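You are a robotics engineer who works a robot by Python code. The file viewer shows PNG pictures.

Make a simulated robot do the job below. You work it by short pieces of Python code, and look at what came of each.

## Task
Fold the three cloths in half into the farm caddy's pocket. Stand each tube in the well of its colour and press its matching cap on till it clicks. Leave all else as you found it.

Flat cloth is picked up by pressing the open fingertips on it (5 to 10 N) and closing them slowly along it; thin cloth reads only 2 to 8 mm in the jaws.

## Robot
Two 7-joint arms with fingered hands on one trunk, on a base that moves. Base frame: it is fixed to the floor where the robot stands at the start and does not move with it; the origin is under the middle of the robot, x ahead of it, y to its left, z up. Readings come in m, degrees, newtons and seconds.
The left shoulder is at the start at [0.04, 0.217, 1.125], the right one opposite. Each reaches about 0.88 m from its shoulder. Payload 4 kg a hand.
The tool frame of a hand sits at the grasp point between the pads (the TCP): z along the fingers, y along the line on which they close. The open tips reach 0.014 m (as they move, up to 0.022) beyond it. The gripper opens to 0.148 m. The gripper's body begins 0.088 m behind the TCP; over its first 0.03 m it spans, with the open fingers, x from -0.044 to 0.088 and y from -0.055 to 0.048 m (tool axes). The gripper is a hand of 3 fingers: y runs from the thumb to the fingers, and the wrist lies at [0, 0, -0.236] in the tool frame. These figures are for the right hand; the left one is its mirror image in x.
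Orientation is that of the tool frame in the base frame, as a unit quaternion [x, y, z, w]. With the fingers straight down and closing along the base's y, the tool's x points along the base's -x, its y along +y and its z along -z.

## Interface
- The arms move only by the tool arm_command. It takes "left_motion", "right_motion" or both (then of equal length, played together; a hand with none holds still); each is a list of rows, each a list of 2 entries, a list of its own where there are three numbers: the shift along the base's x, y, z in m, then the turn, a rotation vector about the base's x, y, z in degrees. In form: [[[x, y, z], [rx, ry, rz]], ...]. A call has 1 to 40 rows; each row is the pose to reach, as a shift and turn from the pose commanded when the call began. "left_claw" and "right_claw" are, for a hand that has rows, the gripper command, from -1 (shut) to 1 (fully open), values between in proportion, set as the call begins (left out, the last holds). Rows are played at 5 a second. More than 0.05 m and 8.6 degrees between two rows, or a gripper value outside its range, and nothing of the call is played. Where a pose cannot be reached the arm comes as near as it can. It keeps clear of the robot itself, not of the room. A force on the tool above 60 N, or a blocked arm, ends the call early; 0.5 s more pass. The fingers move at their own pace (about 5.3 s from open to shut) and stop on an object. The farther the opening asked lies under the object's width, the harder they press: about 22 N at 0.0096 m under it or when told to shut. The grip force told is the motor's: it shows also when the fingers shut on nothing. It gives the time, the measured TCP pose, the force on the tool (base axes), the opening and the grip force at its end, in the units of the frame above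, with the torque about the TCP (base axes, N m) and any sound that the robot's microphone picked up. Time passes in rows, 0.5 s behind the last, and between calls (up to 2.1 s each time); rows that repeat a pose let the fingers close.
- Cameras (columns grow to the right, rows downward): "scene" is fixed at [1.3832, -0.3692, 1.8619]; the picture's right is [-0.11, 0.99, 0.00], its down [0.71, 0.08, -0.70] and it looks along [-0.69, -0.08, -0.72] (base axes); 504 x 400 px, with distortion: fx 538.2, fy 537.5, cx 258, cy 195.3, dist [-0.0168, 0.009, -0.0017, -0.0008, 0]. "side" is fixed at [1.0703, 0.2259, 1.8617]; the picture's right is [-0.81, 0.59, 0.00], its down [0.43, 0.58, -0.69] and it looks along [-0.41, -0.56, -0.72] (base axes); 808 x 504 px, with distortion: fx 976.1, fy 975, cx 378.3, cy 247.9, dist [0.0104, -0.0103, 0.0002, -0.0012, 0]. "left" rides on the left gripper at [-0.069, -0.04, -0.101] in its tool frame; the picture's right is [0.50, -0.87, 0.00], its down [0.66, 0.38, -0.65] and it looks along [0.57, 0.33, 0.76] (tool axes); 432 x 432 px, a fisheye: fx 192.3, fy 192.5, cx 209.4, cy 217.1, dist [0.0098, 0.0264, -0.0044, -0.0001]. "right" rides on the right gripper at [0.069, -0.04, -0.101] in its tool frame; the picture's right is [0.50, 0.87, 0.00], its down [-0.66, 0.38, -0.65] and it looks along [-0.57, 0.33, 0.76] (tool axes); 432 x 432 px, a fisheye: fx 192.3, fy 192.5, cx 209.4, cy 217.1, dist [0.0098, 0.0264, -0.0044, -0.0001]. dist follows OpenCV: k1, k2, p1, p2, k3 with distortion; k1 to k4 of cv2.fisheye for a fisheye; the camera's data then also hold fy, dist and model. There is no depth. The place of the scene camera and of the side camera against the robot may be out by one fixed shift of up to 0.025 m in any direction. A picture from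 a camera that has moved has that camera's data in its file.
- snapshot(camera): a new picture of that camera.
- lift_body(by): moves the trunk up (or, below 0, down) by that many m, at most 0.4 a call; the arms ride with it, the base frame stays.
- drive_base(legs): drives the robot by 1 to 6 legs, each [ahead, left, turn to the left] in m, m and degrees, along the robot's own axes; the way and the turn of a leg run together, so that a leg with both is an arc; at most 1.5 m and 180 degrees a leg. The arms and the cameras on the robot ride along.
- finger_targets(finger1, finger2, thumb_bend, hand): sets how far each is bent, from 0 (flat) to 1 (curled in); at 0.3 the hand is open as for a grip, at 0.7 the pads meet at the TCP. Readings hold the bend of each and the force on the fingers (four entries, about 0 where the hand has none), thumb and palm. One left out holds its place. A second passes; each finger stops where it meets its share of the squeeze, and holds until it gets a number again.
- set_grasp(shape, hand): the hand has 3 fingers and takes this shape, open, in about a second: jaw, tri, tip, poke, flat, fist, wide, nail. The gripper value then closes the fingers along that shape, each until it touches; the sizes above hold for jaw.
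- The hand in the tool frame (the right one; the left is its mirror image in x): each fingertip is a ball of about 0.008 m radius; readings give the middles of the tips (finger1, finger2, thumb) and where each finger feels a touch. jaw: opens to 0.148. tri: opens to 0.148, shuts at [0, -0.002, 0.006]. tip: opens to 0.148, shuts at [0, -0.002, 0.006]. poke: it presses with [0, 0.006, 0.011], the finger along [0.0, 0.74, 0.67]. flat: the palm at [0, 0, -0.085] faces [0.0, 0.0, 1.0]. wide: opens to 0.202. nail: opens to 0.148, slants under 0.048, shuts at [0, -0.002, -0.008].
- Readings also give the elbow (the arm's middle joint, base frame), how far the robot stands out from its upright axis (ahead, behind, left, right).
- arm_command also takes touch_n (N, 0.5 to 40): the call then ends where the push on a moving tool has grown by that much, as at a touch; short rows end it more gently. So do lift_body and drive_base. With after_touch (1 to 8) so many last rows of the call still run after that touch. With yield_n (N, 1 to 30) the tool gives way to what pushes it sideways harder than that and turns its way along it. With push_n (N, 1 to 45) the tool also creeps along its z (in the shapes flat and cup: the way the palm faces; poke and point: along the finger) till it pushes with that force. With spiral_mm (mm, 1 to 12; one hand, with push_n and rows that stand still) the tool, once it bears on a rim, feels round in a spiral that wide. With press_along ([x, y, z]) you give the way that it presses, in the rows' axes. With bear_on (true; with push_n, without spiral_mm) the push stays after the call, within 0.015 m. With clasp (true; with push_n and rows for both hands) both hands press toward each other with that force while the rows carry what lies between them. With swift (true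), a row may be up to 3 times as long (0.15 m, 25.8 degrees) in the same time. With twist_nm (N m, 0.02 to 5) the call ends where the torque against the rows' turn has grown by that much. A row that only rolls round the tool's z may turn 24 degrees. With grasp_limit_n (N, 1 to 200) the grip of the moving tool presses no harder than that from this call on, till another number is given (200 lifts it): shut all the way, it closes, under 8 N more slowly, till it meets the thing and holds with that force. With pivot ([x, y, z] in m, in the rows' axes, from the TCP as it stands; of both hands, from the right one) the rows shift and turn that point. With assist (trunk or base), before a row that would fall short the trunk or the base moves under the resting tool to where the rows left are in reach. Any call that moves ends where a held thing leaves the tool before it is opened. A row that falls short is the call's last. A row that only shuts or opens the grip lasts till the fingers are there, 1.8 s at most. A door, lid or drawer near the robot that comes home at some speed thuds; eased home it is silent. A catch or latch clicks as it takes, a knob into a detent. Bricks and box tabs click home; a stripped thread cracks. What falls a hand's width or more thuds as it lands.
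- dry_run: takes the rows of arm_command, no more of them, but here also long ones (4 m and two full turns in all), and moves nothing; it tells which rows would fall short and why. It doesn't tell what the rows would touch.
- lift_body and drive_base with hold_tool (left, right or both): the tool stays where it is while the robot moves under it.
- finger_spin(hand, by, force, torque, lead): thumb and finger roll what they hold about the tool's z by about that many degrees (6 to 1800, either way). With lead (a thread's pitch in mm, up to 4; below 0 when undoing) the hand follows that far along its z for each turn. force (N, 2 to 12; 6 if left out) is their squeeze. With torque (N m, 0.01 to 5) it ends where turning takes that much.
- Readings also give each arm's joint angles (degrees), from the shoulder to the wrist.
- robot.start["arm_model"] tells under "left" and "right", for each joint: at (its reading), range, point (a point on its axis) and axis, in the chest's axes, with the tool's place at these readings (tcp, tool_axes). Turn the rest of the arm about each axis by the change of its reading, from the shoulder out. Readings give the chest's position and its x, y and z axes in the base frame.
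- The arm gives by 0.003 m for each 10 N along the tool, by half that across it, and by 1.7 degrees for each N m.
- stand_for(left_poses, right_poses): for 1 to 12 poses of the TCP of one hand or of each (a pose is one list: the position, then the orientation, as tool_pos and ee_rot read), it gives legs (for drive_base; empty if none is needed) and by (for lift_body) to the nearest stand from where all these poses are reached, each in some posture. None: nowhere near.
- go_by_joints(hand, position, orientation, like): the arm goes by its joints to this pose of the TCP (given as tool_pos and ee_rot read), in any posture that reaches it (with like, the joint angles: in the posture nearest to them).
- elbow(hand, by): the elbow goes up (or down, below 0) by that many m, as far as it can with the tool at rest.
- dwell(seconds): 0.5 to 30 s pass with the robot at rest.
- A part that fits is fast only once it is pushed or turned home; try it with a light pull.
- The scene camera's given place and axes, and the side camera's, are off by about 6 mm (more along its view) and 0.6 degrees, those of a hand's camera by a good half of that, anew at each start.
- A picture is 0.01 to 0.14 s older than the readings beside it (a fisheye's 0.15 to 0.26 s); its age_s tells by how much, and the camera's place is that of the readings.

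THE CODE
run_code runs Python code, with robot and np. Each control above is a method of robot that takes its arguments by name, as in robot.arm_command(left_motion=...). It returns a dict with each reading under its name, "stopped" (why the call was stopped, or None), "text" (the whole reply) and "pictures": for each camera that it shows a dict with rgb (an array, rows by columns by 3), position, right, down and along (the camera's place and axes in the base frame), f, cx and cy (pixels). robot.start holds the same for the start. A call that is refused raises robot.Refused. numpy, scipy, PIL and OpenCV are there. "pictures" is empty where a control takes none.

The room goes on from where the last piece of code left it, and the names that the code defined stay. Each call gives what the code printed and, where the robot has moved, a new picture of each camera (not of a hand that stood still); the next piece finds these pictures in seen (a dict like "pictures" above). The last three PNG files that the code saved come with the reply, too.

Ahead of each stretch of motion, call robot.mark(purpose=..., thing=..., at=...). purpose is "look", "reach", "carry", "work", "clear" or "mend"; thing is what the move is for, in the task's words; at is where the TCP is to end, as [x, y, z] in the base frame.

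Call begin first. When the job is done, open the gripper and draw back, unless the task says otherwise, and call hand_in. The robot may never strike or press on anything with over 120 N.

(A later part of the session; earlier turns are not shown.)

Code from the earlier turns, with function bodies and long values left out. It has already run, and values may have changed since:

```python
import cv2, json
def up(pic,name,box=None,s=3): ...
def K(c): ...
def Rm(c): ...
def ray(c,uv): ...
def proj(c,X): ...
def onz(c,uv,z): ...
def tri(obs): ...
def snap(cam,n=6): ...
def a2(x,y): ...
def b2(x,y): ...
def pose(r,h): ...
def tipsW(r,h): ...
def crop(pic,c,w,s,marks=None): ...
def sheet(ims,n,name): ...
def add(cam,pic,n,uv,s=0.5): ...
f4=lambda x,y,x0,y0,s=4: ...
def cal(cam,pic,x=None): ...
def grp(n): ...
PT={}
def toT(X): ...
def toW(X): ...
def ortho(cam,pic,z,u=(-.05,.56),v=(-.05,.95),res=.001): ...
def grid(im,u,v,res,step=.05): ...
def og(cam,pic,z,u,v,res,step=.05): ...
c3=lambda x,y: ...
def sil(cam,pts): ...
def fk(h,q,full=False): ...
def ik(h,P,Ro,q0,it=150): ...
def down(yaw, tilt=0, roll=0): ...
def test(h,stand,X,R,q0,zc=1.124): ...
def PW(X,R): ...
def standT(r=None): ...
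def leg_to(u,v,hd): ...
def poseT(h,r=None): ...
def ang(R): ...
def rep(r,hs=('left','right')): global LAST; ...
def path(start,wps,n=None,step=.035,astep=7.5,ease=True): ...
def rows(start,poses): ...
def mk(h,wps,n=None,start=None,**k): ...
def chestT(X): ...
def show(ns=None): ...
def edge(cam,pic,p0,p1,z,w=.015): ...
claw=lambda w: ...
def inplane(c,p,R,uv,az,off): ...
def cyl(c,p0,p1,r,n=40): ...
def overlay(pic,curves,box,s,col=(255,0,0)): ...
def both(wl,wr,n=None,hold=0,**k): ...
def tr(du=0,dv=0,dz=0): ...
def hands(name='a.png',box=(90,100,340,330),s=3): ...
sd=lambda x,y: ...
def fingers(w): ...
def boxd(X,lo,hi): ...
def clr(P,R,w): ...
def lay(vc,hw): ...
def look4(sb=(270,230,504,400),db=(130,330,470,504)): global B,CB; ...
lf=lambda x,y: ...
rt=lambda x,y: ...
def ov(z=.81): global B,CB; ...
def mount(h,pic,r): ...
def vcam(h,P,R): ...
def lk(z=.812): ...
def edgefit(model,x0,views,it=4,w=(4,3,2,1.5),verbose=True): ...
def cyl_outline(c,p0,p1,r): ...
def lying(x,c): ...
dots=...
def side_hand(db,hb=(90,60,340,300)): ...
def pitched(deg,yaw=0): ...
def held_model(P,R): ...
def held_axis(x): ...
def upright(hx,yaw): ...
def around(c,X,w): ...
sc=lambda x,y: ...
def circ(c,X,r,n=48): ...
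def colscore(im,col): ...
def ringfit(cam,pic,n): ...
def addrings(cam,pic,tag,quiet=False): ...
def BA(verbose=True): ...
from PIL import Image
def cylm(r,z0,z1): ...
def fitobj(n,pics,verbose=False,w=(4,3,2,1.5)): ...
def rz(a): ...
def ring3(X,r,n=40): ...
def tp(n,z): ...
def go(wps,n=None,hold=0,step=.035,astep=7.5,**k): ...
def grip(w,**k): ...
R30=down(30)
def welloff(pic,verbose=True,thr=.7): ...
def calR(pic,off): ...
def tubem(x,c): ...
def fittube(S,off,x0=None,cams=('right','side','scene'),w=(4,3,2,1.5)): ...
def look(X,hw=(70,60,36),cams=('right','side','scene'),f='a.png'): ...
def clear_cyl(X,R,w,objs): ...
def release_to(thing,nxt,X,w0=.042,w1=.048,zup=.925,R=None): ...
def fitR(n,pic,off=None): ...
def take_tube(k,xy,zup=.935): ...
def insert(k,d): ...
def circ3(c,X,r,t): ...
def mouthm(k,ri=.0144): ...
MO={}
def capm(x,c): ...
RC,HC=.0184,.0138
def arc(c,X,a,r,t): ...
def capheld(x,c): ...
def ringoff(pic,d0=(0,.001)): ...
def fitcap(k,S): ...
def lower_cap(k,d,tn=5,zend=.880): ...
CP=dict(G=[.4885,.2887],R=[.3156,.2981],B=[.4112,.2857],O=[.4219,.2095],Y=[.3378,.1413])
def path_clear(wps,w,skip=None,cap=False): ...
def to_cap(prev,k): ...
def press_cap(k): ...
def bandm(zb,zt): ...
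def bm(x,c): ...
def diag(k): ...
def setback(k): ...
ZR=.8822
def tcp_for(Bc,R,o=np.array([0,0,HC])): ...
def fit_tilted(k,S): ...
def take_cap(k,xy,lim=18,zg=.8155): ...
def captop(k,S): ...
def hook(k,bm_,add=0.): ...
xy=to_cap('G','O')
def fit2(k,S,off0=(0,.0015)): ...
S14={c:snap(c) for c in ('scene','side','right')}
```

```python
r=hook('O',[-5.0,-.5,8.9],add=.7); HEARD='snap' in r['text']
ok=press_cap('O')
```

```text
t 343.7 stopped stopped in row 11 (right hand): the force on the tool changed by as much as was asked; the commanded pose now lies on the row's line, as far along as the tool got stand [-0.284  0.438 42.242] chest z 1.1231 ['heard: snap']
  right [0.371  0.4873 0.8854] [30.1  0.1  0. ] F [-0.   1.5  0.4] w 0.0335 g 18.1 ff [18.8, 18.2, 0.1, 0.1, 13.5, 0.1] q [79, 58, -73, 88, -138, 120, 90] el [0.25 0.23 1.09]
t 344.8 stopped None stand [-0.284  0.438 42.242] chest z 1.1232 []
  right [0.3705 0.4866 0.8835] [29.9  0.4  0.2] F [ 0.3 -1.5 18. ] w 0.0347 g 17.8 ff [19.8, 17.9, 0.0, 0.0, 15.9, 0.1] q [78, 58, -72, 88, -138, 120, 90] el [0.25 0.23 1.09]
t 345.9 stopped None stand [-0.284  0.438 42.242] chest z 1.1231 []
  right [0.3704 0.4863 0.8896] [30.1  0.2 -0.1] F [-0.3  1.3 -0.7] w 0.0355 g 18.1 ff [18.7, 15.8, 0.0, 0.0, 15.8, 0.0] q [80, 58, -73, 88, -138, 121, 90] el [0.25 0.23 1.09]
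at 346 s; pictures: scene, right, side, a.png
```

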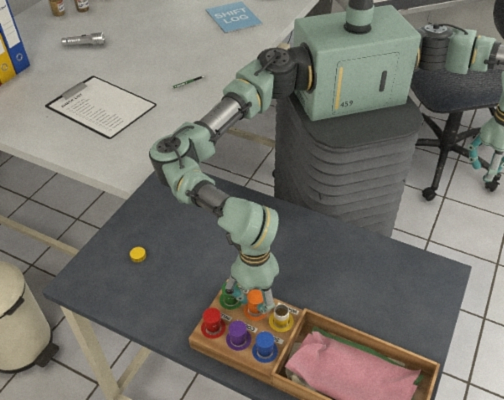

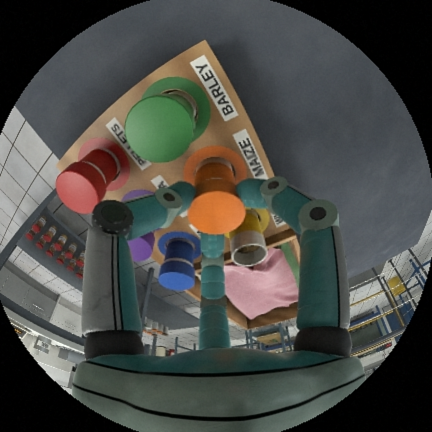

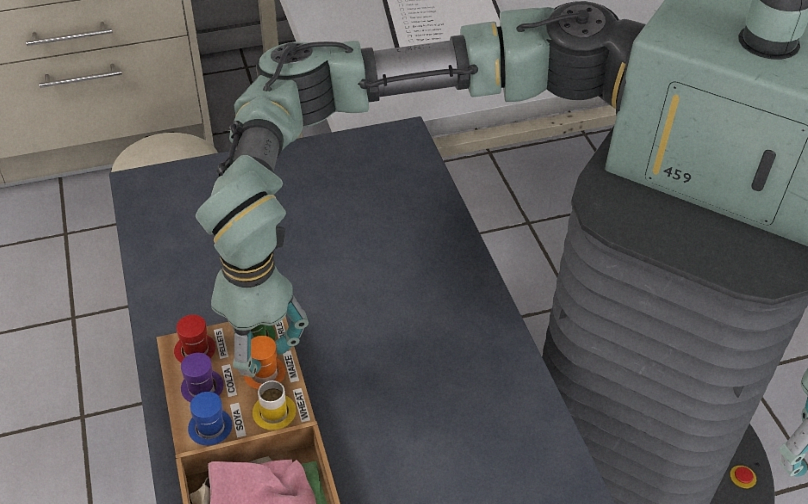

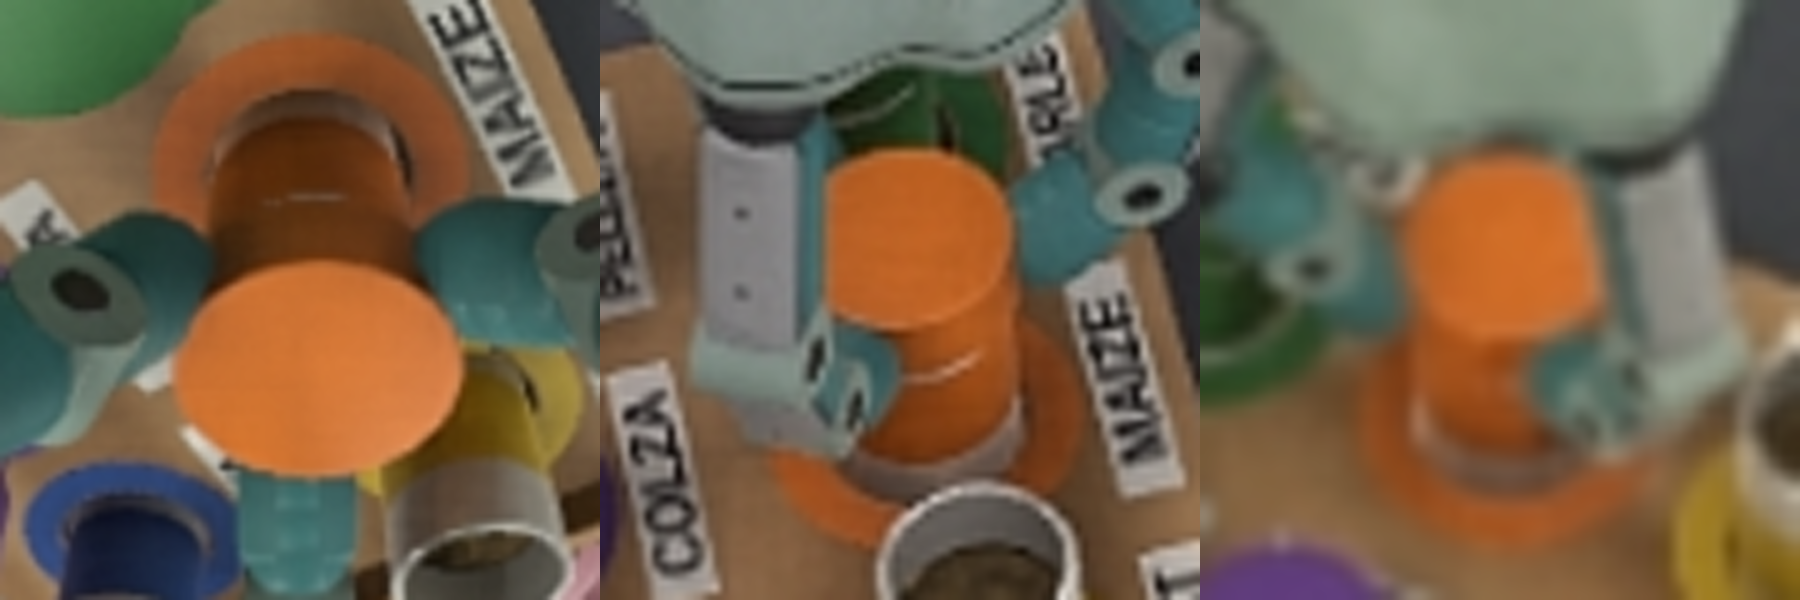

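```python
CP['Y']=[.3378,.1403]
setback('O'); xy=to_cap('O','Y')
```

```text
t 346.6 stopped None stand [-0.284  0.438 42.242] chest z 1.1231 []
  right [0.3708 0.4863 0.8852] [30.   0.2 -0.1] F [-0.2  1.7  0.6] w 0.0351 g 17.6 ff [18.4, 15.5, 0.0, 0.0, 14.8, 0.0] q [79, 58, -73, 88, -138, 120, 90] el [0.25 0.23 1.09]
t 348.1 stopped None stand [-0.284  0.438 42.242] chest z 1.1231 []
  right [0.3709 0.4862 0.8852] [30.1  0.2 -0.1] F [-0.7  1.1  0.8] w 0.046 g 0.1 ff [0.1, 0.0, 0.0, 0.0, 0.0, 0.0] q [79, 58, -73, 88, -138, 120, 90] el [0.25 0.23 1.09]
clear 0.009
t 351.3 stopped None stand [-0.284  0.438 42.242] chest z 1.1231 []
  right [0.3377 0.139  0.8444] [30.1  0.2 -0.1] F [-0.3  0.6  1.3] w 0.0507 g 0.0 ff [0.0, 0.0, 0.1, 0.0, 0.1, 0.0] q [71, 103, -84, 97, -114, 91, 69] el [0.1  0.   1.14]
fit n 56 med 0.25
Y seen - map [-0.9 -0.6]
at 351 s; pictures: scene, right, side, b.png
```

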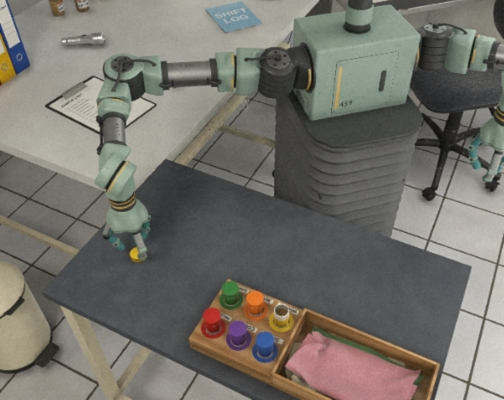

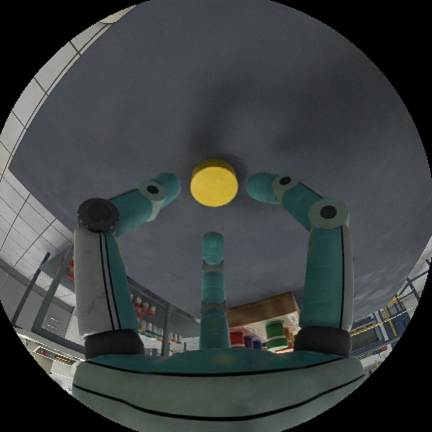

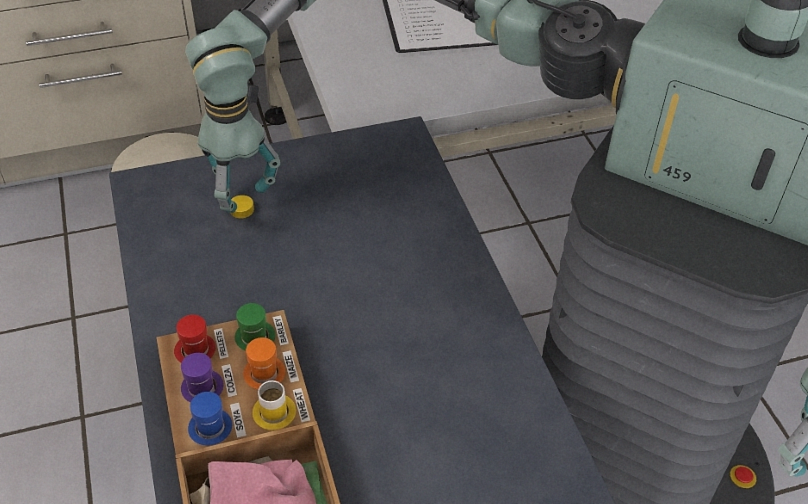

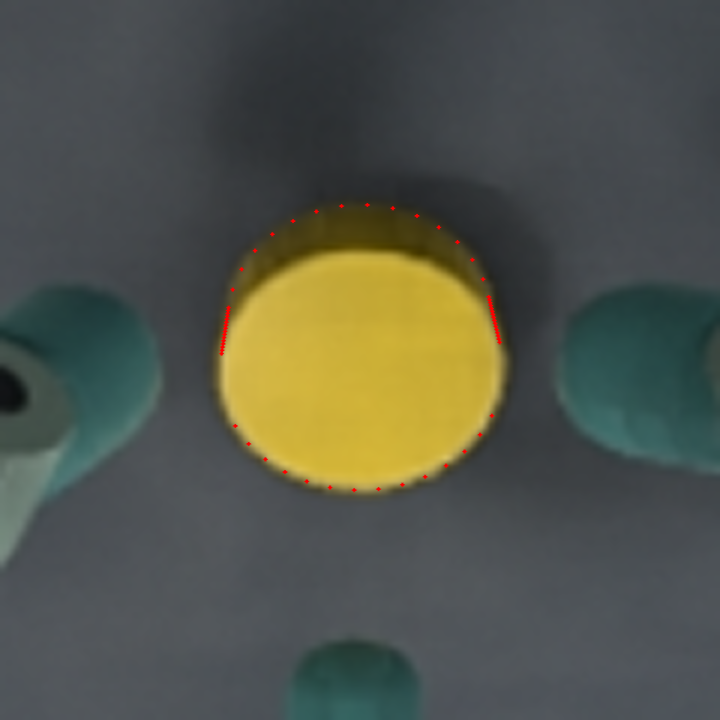

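```python
S15={c:snap(c) for c in ('scene','side')}
x=edgefit(mouthm('Y'),MO['Y'],[(cal(c,S15[c]),S15[c],1) for c in S15],w=(2,1.5,1.2,1),verbose=False); print((1000*(x-MO['Y'])).round(1)); MO['Y']=x
Bc=take_cap('Y',xy,zg=.8158)
b=fit2('Y',{c:snap(c) for c in ('scene','side','right')})
```

```text
[-0.1 -0.  -0.1]
t 352.3 stopped None stand [-0.284  0.438 42.242] chest z 1.1228 []
  right [0.3371 0.1402 0.8159] [29.8 -0.2  0.2] F [-0.2  0.6  1.3] w 0.0507 g 0.0 ff [0.0, 0.0, 0.1, 0.0, 0.0, 0.0] q [73, 102, -91, 96, -113, 86, 72] el [0.1  0.01 1.14]
t 353.7 stopped None stand [-0.284  0.438 42.242] chest z 1.1228 []
  right [0.3369 0.1401 0.8158] [29.8 -0.2  0.2] F [-0.   0.9  0.6] w 0.0324 g 17.8 ff [17.3, 17.1, 0.0, 0.1, 16.3, 0.1] q [73, 102, -91, 96, -113, 86, 72] el [0.1  0.01 1.14]
[[0.0212, 0.0109, 0.0042], [-0.0195, 0.0114, 0.0059], [-0.0001, -0.0223, 0.0047]]
clear 0.016
t 357.6 stopped None stand [-0.284  0.438 42.242] chest z 1.1222 []
  right [0.3647 0.5482 0.9045] [29.8  7.  -0. ] F [-0.4  0.2  1.4] w 0.0328 g 18.1 ff [17.6, 17.6, 0.1, 0.0, 15.4, 0.0] q [83, 51, -76, 90, -143, 121, 98] el [0.26 0.28 1.1 ]
[[0.0203, 0.0116, 0.0049], [-0.0195, 0.0114, 0.0059], [-0.0002, -0.0206, 0.0054]]
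off [0.4 1.7 0. ]
('side',) cap-TCP [-1.1  0.9]
('scene',) cap-TCP [-0.8  1.3]
('right',) cap-TCP [-0.5  1.5]
('right', 'side', 'scene') cap-TCP [-0.5  1.5]
fit n 117 med 0.21
free: cap-TCP [-0.6  1.1  0.8] tilt [-5.7  0.4]
bottom-mouth [-3.7  1.8  8.6]
fit n 40 med 0.18
off [0.3 1.7 0. ]
fit n 113 med 0.21
cap-TCP [-0.6  1.   0.9] tilt [-5.6  0.4]
bottom-mouth [-4.2  1.3  9.4]
at 358 s; pictures: scene, right, side, b.png, a.png
```

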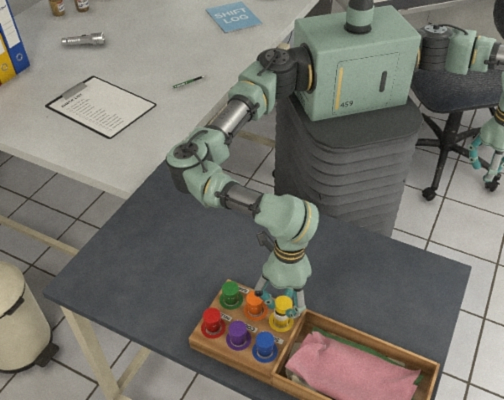

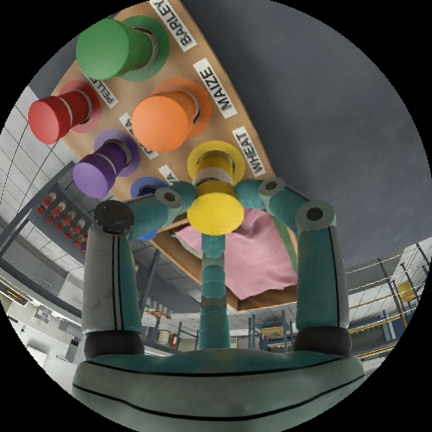

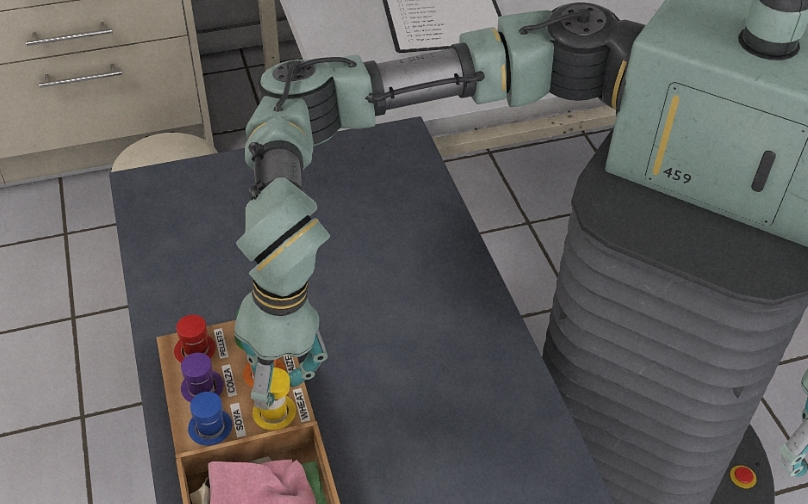

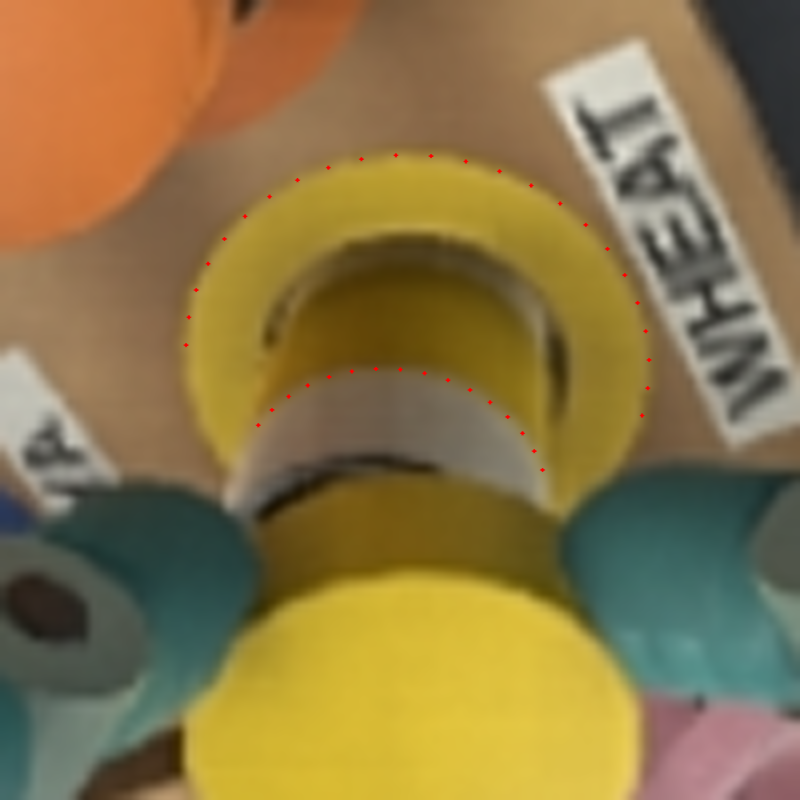

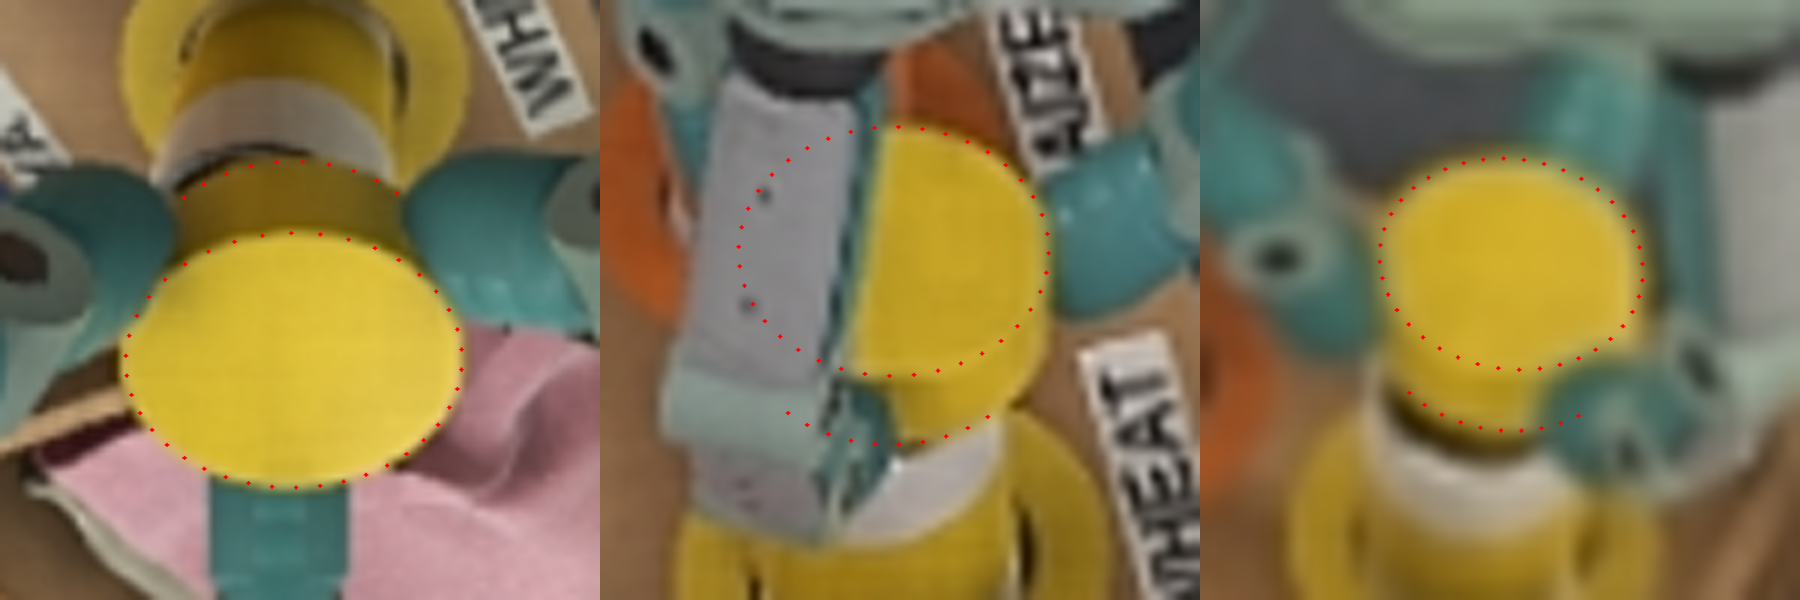

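```python
r=hook('Y',[-4.1,1.5,8.9],add=.7); HEARD='snap' in r['text']
ok=press_cap('Y')
```

```text
t 360.5 stopped stopped in row 11 (right hand): the force on the tool changed by as much as was asked; the commanded pose now lies on the row's line, as far along as the tool got stand [-0.284  0.438 42.242] chest z 1.1222 []
  right [0.3706 0.5473 0.8861] [30.1  0.1  0.3] F [-0.9  0.1  2.4] w 0.0328 g 18.3 ff [17.9, 17.9, 0.0, 0.0, 14.7, 0.1] q [81, 49, -75, 81, -138, 120, 92] el [0.26 0.29 1.09]
t 361.7 stopped None stand [-0.284  0.438 42.242] chest z 1.1223 ['heard: snap']
  right [0.3704 0.5474 0.8837] [30.   0.3  0.5] F [-1.1 -1.1 17.9] w 0.0331 g 18.1 ff [19.2, 18.1, 0.0, 0.1, 15.9, 0.0] q [81, 49, -74, 81, -138, 119, 92] el [0.26 0.29 1.09]
t 362.9 stopped None stand [-0.284  0.438 42.242] chest z 1.1221 []
  right [0.3699 0.5463 0.8899] [30.1  0.1  0.2] F [-0.3  0.5 -0.6] w 0.0331 g 17.7 ff [18.9, 17.7, 0.1, 0.1, 14.4, 0.1] q [82, 49, -75, 81, -138, 120, 92] el [0.26 0.29 1.09]
at 363 s; pictures: scene, right, side, a.png
```

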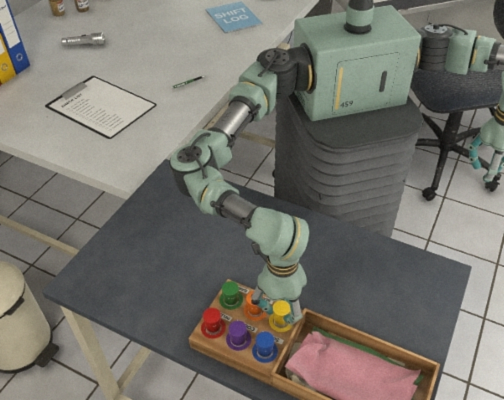

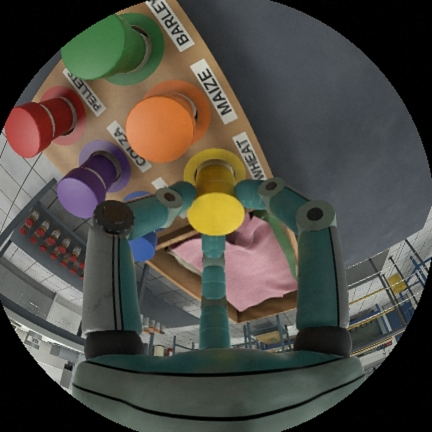

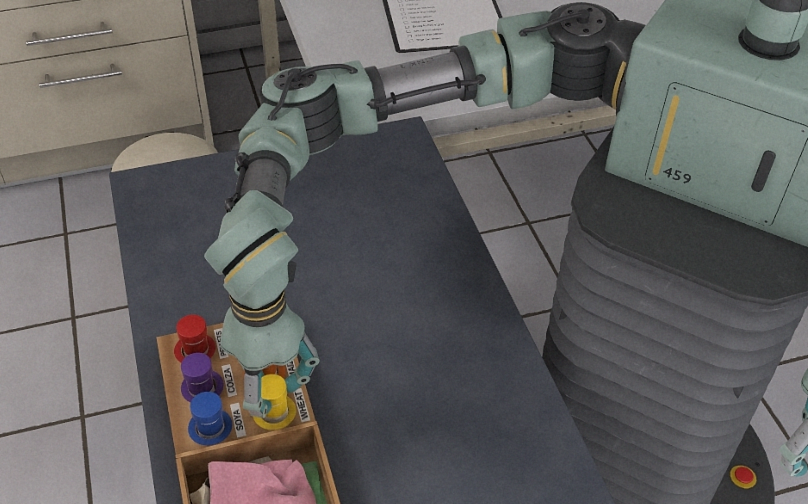

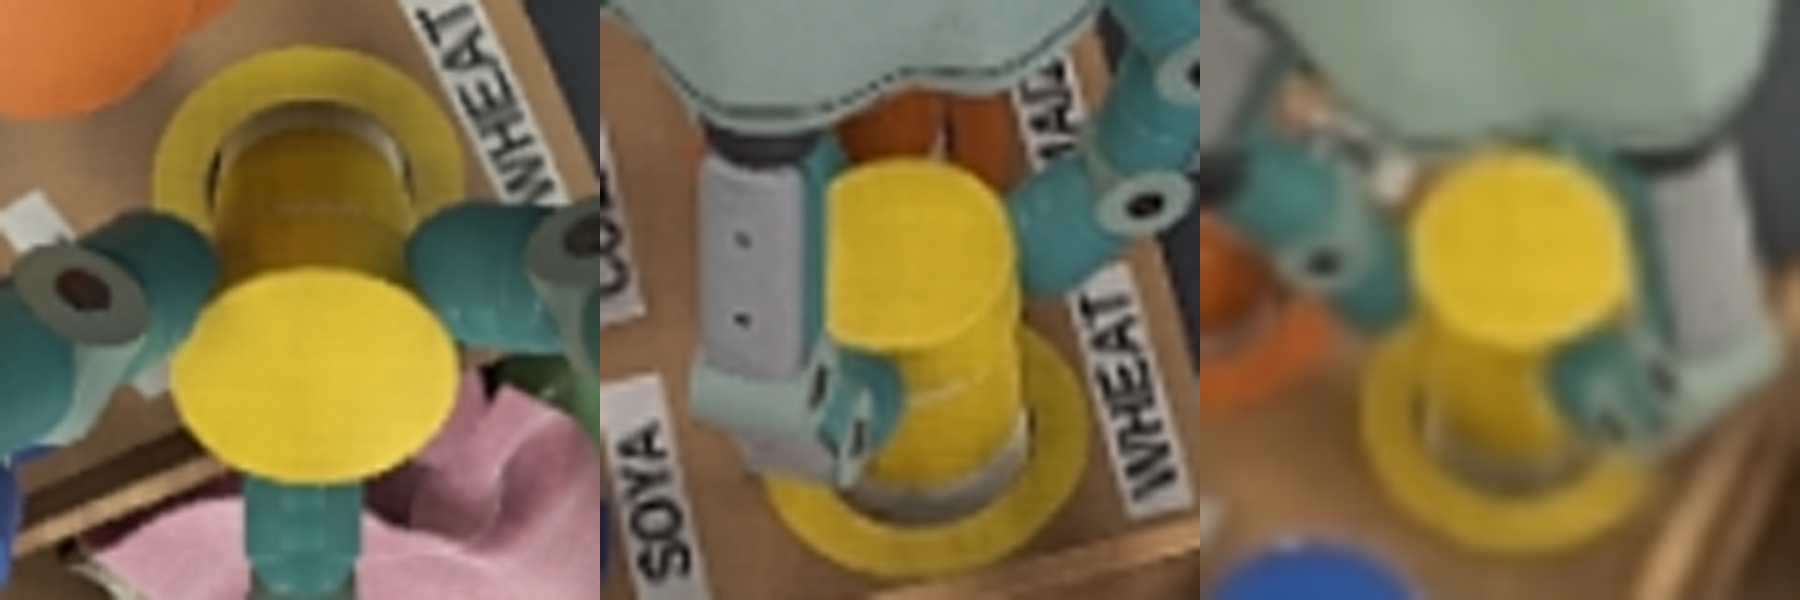

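```python
setback('Y')
restR=np.array([.22,.47,.99])
robot.mark(purpose='clear',thing='yellow cap',at=list(toW(restR)))
r=grip(.047); P,_=poseT('right')
m=mk('right',[(P+[0,0,.03],R30),(P+[-.03,-.012,.075],R30),(restR,R30)],n=12)
r=rep(robot.arm_command(right_motion=m,left_motion=[tr()]*len(m),right_claw=1,left_claw=1))
F0={c:snap(c) for c in ('scene','side','right')}
for k in 'GOYRPB':
    V=[(cal(c,F0[c]),F0[c],1) for c in ('side','scene')]
    y=edgefit(capheld,np.r_[toT(PT['w'+k])[:2],.885],V,verbose=False,w=(3,2,1.5,1.2)); print(k,(1000*(y[:2]-toT(PT['w'+k])[:2])).round(1),y[2].round(4))
Image.fromarray(overlay(F0['scene'],[],(180,260,450,400),6)).save('a.png')
Image.fromarray(overlay(F0['side'],[],(140,290,350,504),5)).save('b.png')
Image.fromarray(overlay(F0['right'],[],(20,100,280,330),5)).save('c.png')
```

```text
t 363.6 stopped None stand [-0.284  0.438 42.242] chest z 1.1222 []
  right [0.3705 0.5463 0.8848] [30.   0.1  0.2] F [-0.2  0.3  1. ] w 0.0331 g 17.8 ff [18.9, 17.9, 0.1, 0.0, 14.5, 0.0] q [81, 49, -75, 81, -138, 120, 92] el [0.26 0.29 1.09]
t 364.7 stopped None stand [-0.284  0.438 42.242] chest z 1.1222 []
  right [0.3704 0.5464 0.8844] [30.1  0.1  0.2] F [-0.3  0.6  0.6] w 0.048 g 0.1 ff [0.0, 0.1, 0.0, 0.1, 0.1, 0.0] q [81, 49, -75, 81, -138, 120, 92] el [0.26 0.29 1.09]
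t 367.8 stopped None stand [-0.284  0.438 42.242] chest z 1.1222 []
  left [-0.1517  0.8527  0.9802] [-140.2    0.3    0.2] F [0.7 0.1 0.2] w 0.1478 g 0.1 ff [0.0, 0.0, 0.1, 0.0, 0.0, 0.0] q [98, 51, -79, 128, -120, 124, 123] el [-0.39  0.99  1.16]
  right [0.2203 0.4705 0.9901] [30.   0.2  0.2] F [0.  0.8 0.5] w 0.147 g 0.0 ff [0.0, 0.1, 0.0, 0.0, 0.0, 0.0] q [91, 62, -69, 121, -131, 138, 110] el [0.24 0.2  1.14]
G [1.6 0. ] 0.8849
O [ 0.2 -1.3] 0.8858
Y [-0.8 -0.4] 0.8859
R [-1.1 -1.5] 0.8849
P [ 2.  -0.4] 0.8851
B [-0.5 -1. ] 0.8845
at 368 s; pictures: scene, right, left, side, a.png, b.png, c.png
```

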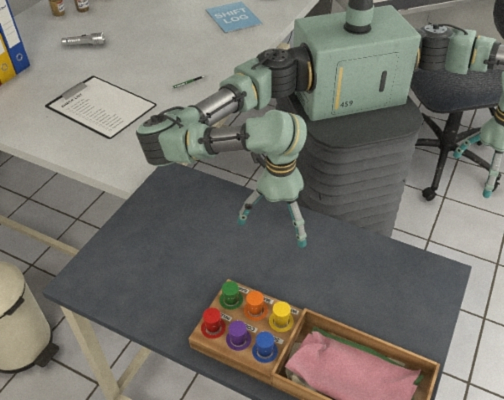

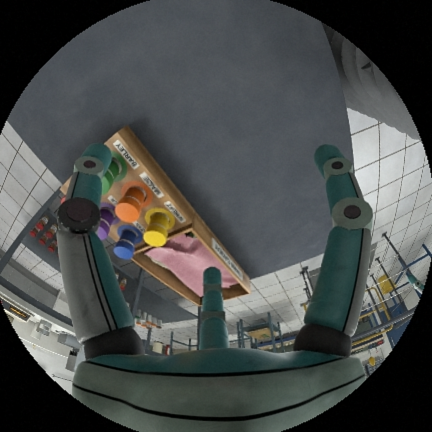

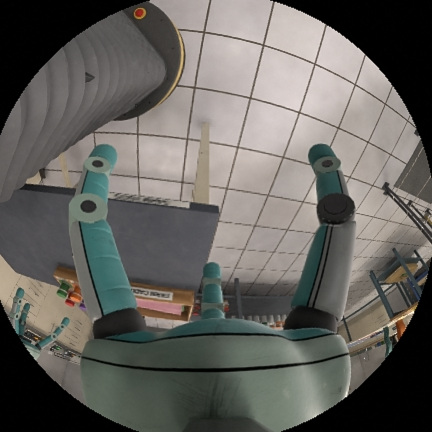

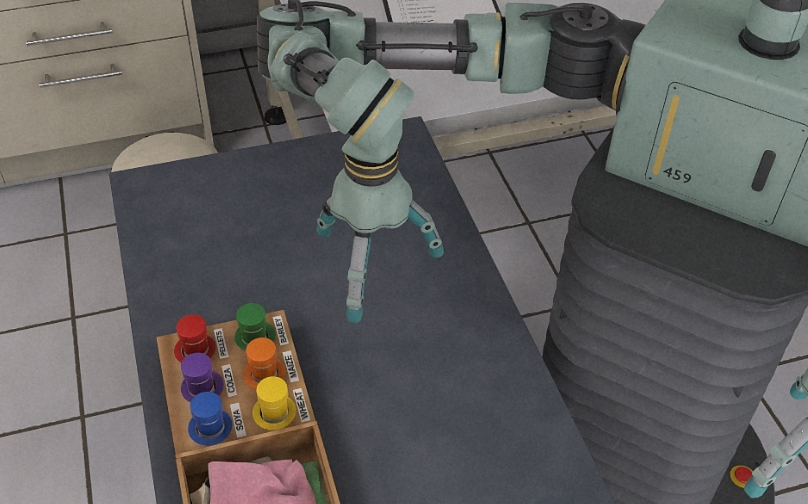

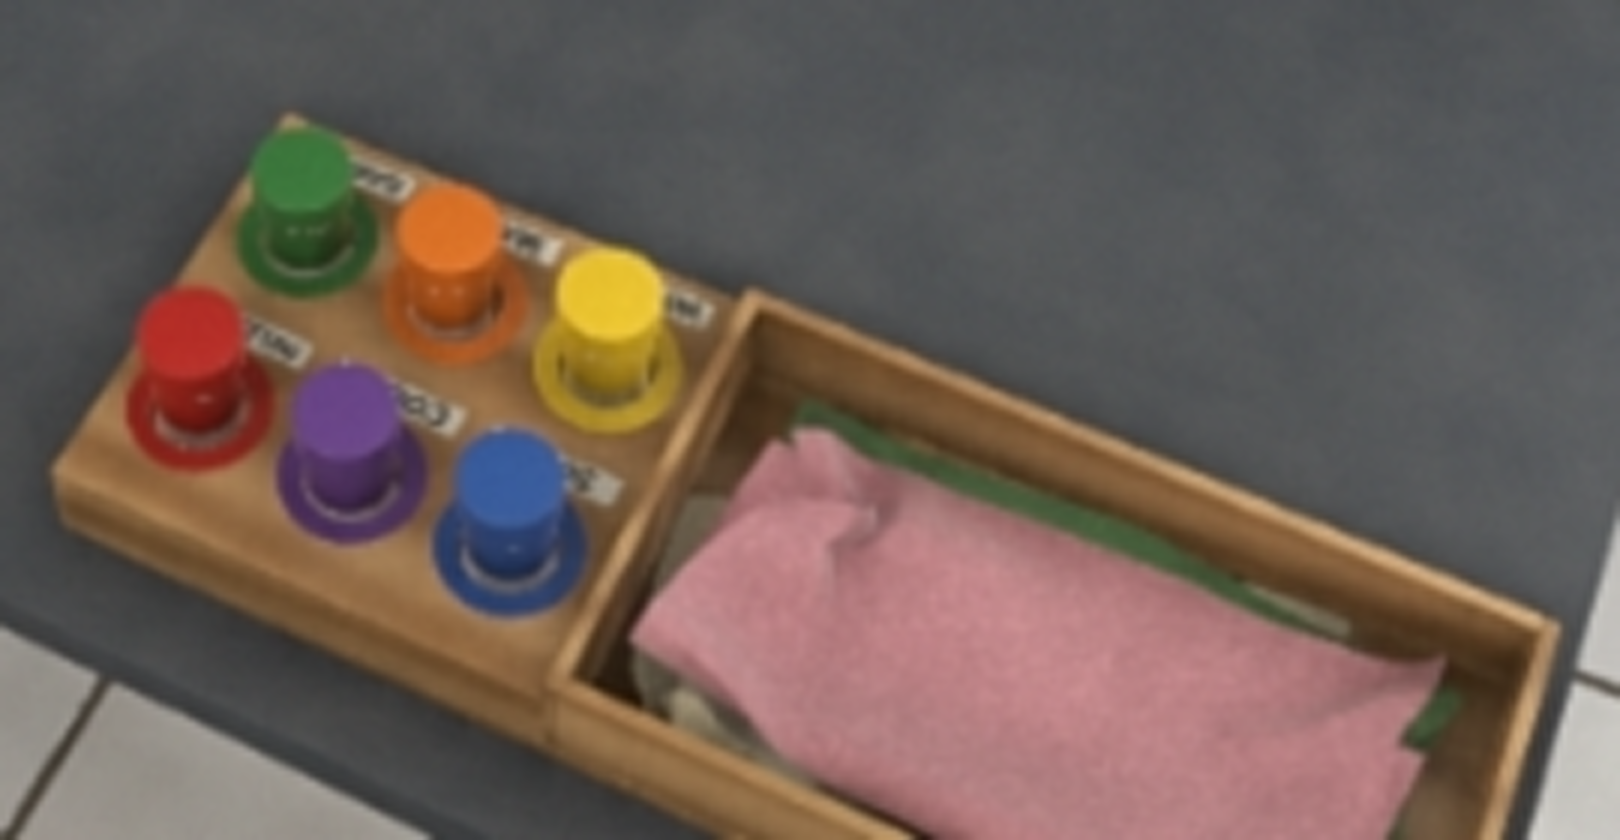

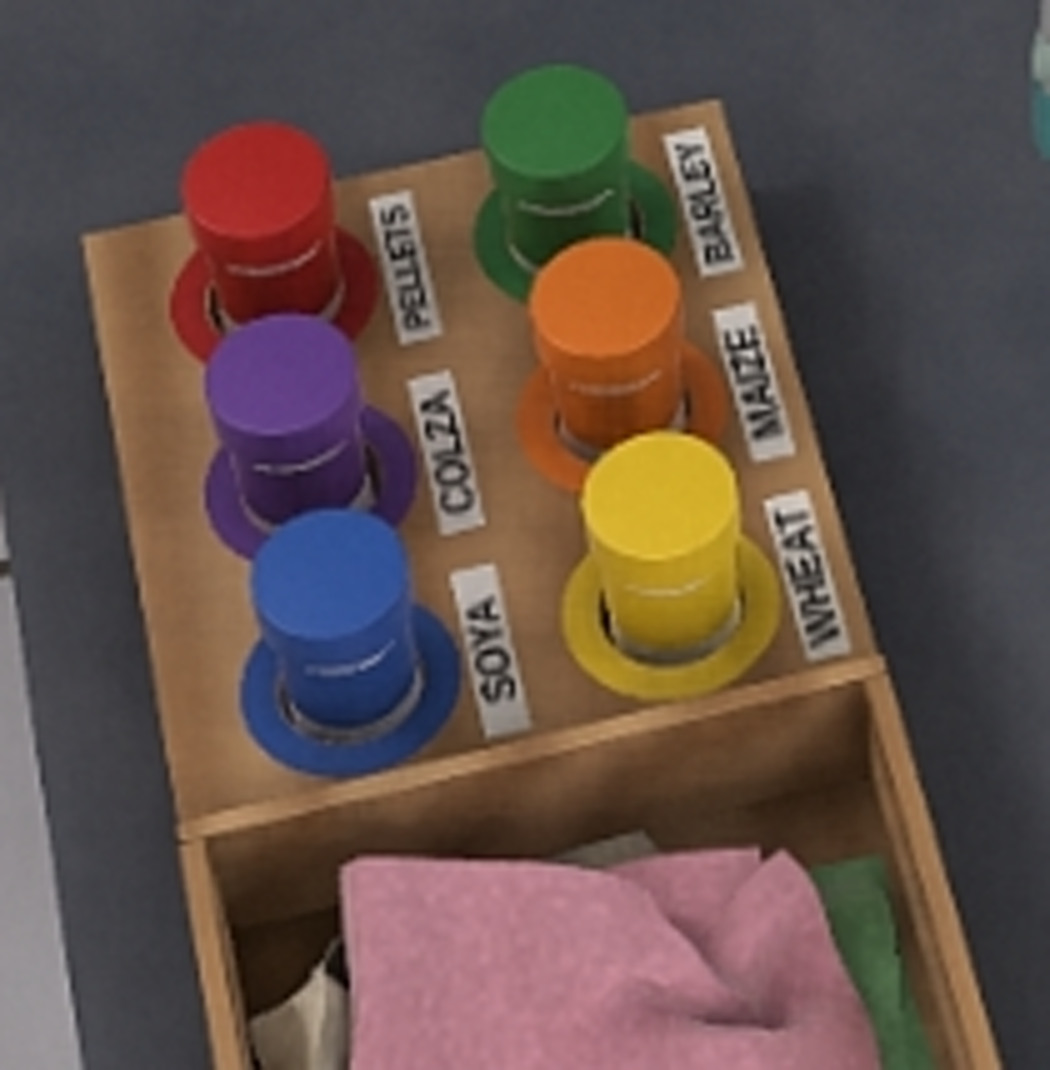

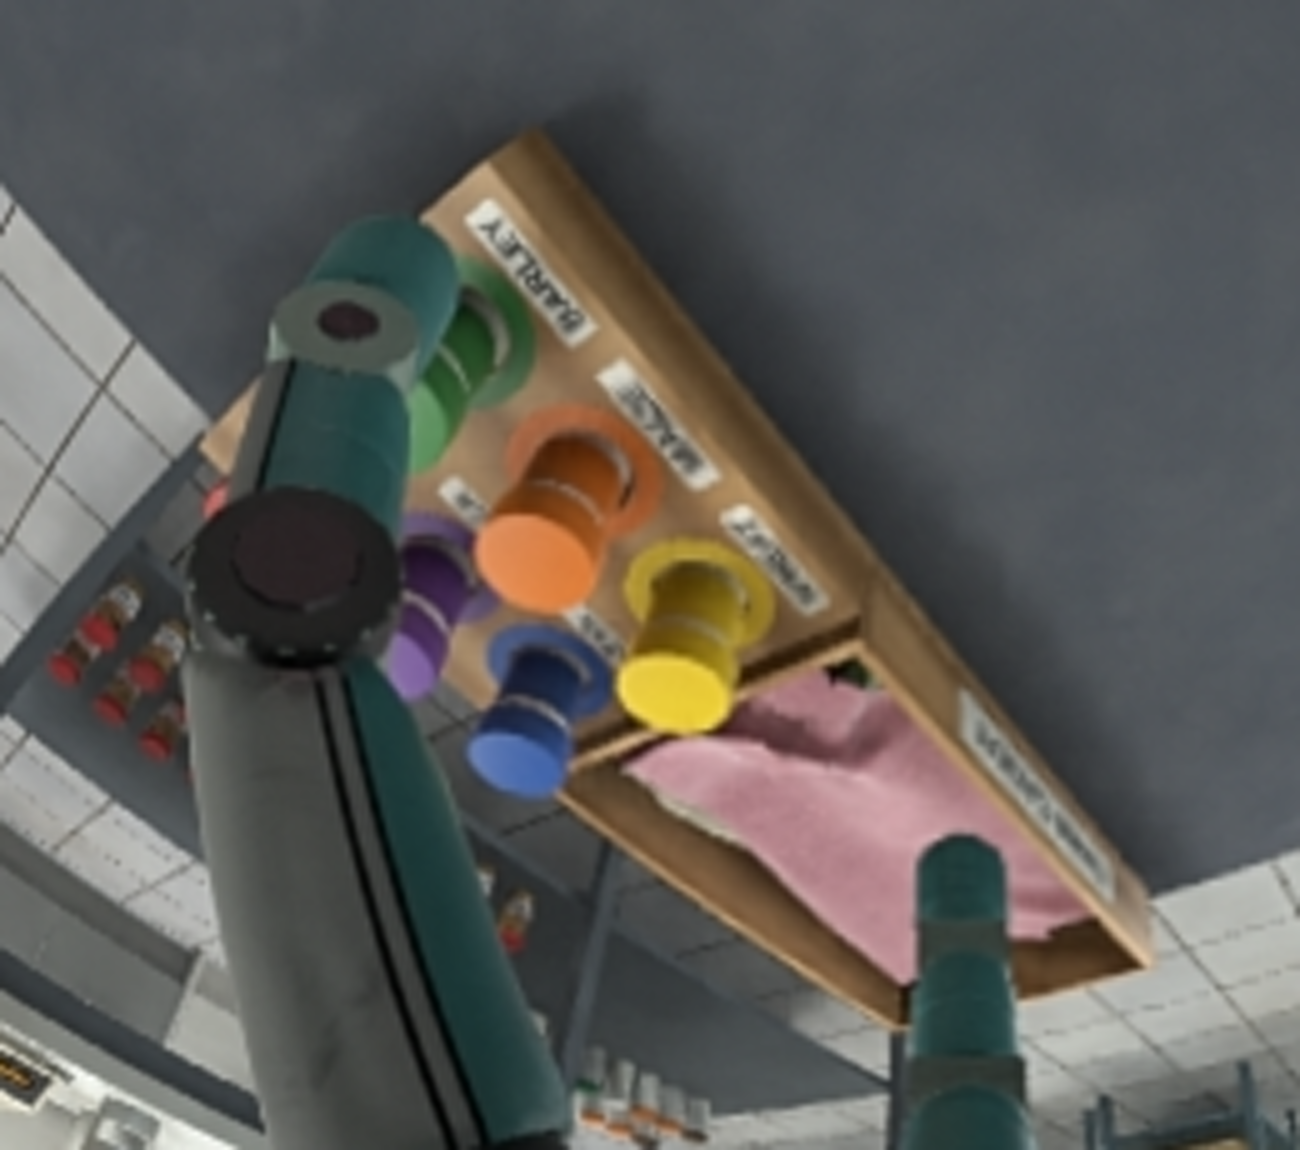

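```python
st=robot.start['pictures']
Image.fromarray(cv2.resize(np.hstack([st['scene']['rgb'],F0['scene']['rgb']]),None,fx=1.8,fy=1.8,interpolation=cv2.INTER_CUBIC)).save('a.png')
Image.fromarray(np.hstack([st['side']['rgb'],F0['side']['rgb']])).save('b.png')
```

```text
at 368 s; pictures: a.png, b.png
```

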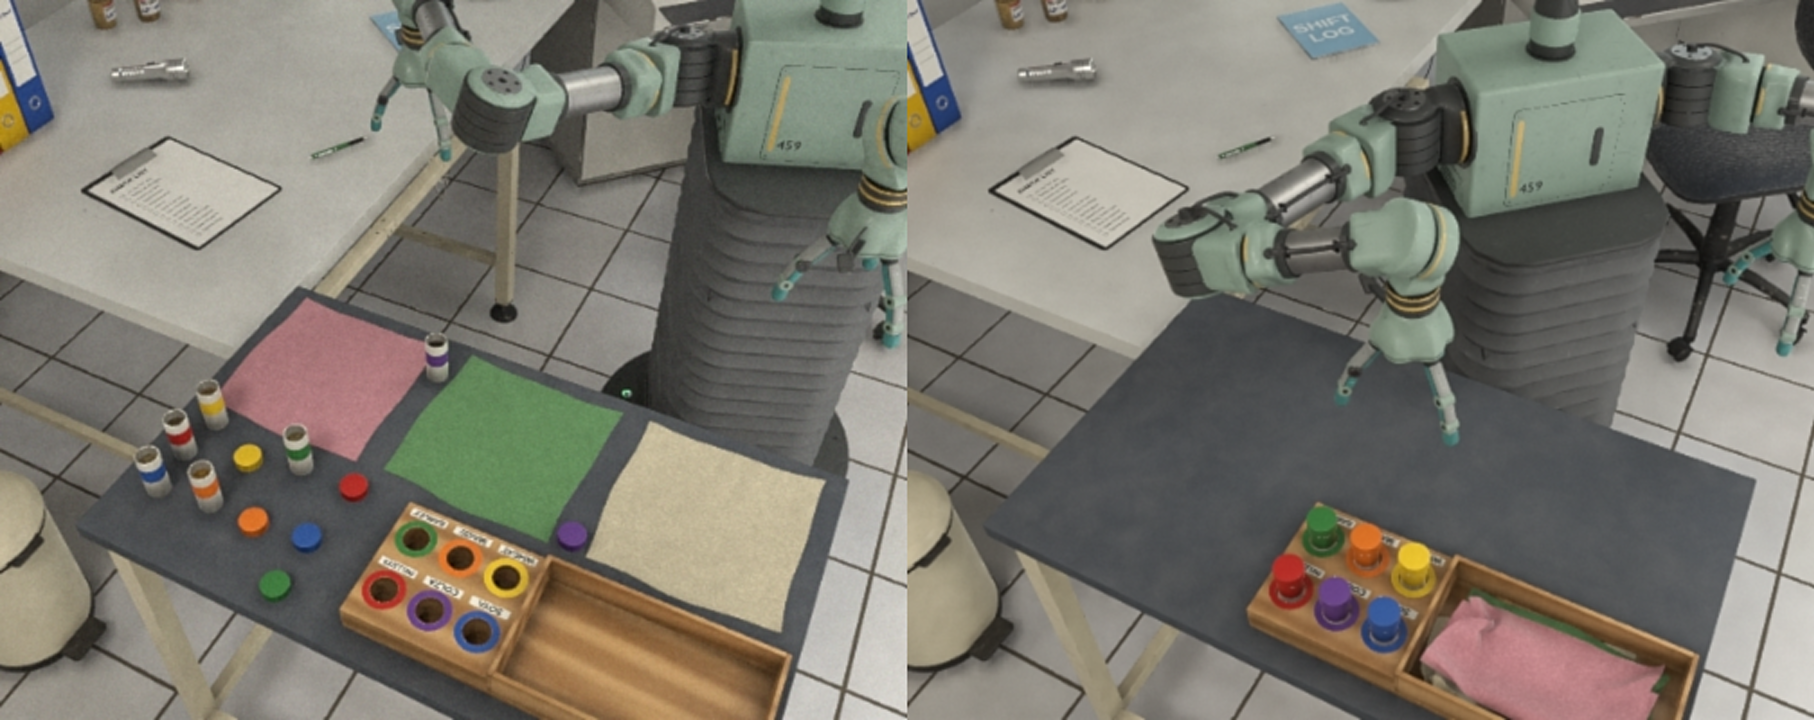

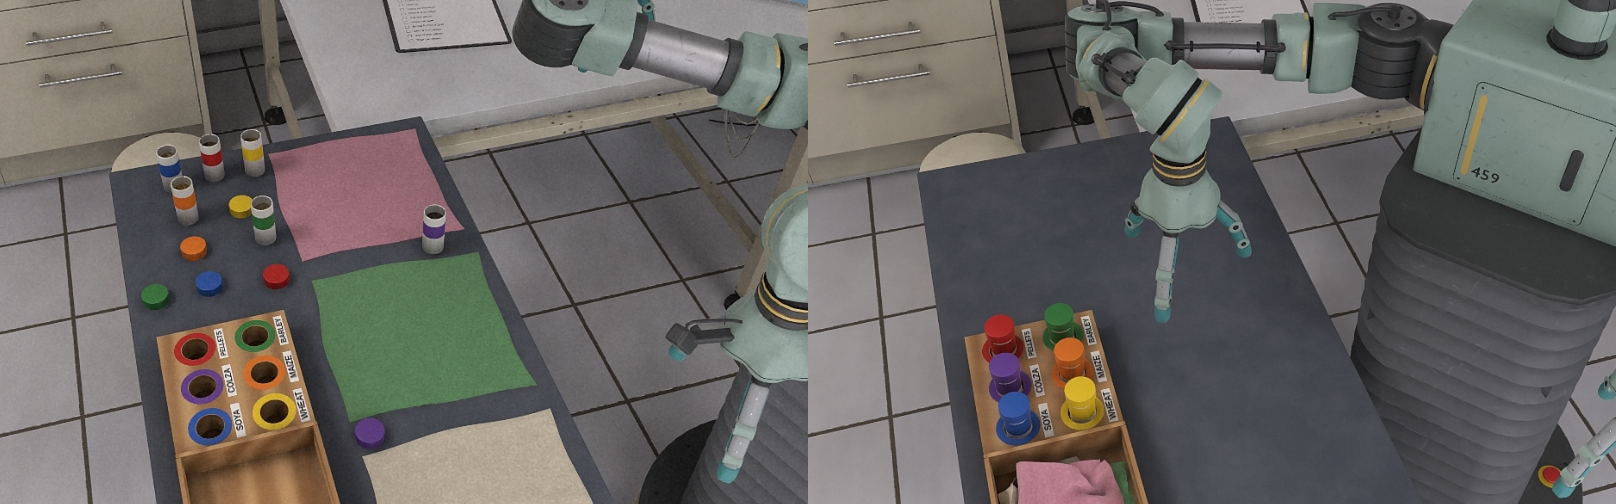

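Request:
hand_in()

```text
Handed in.
```

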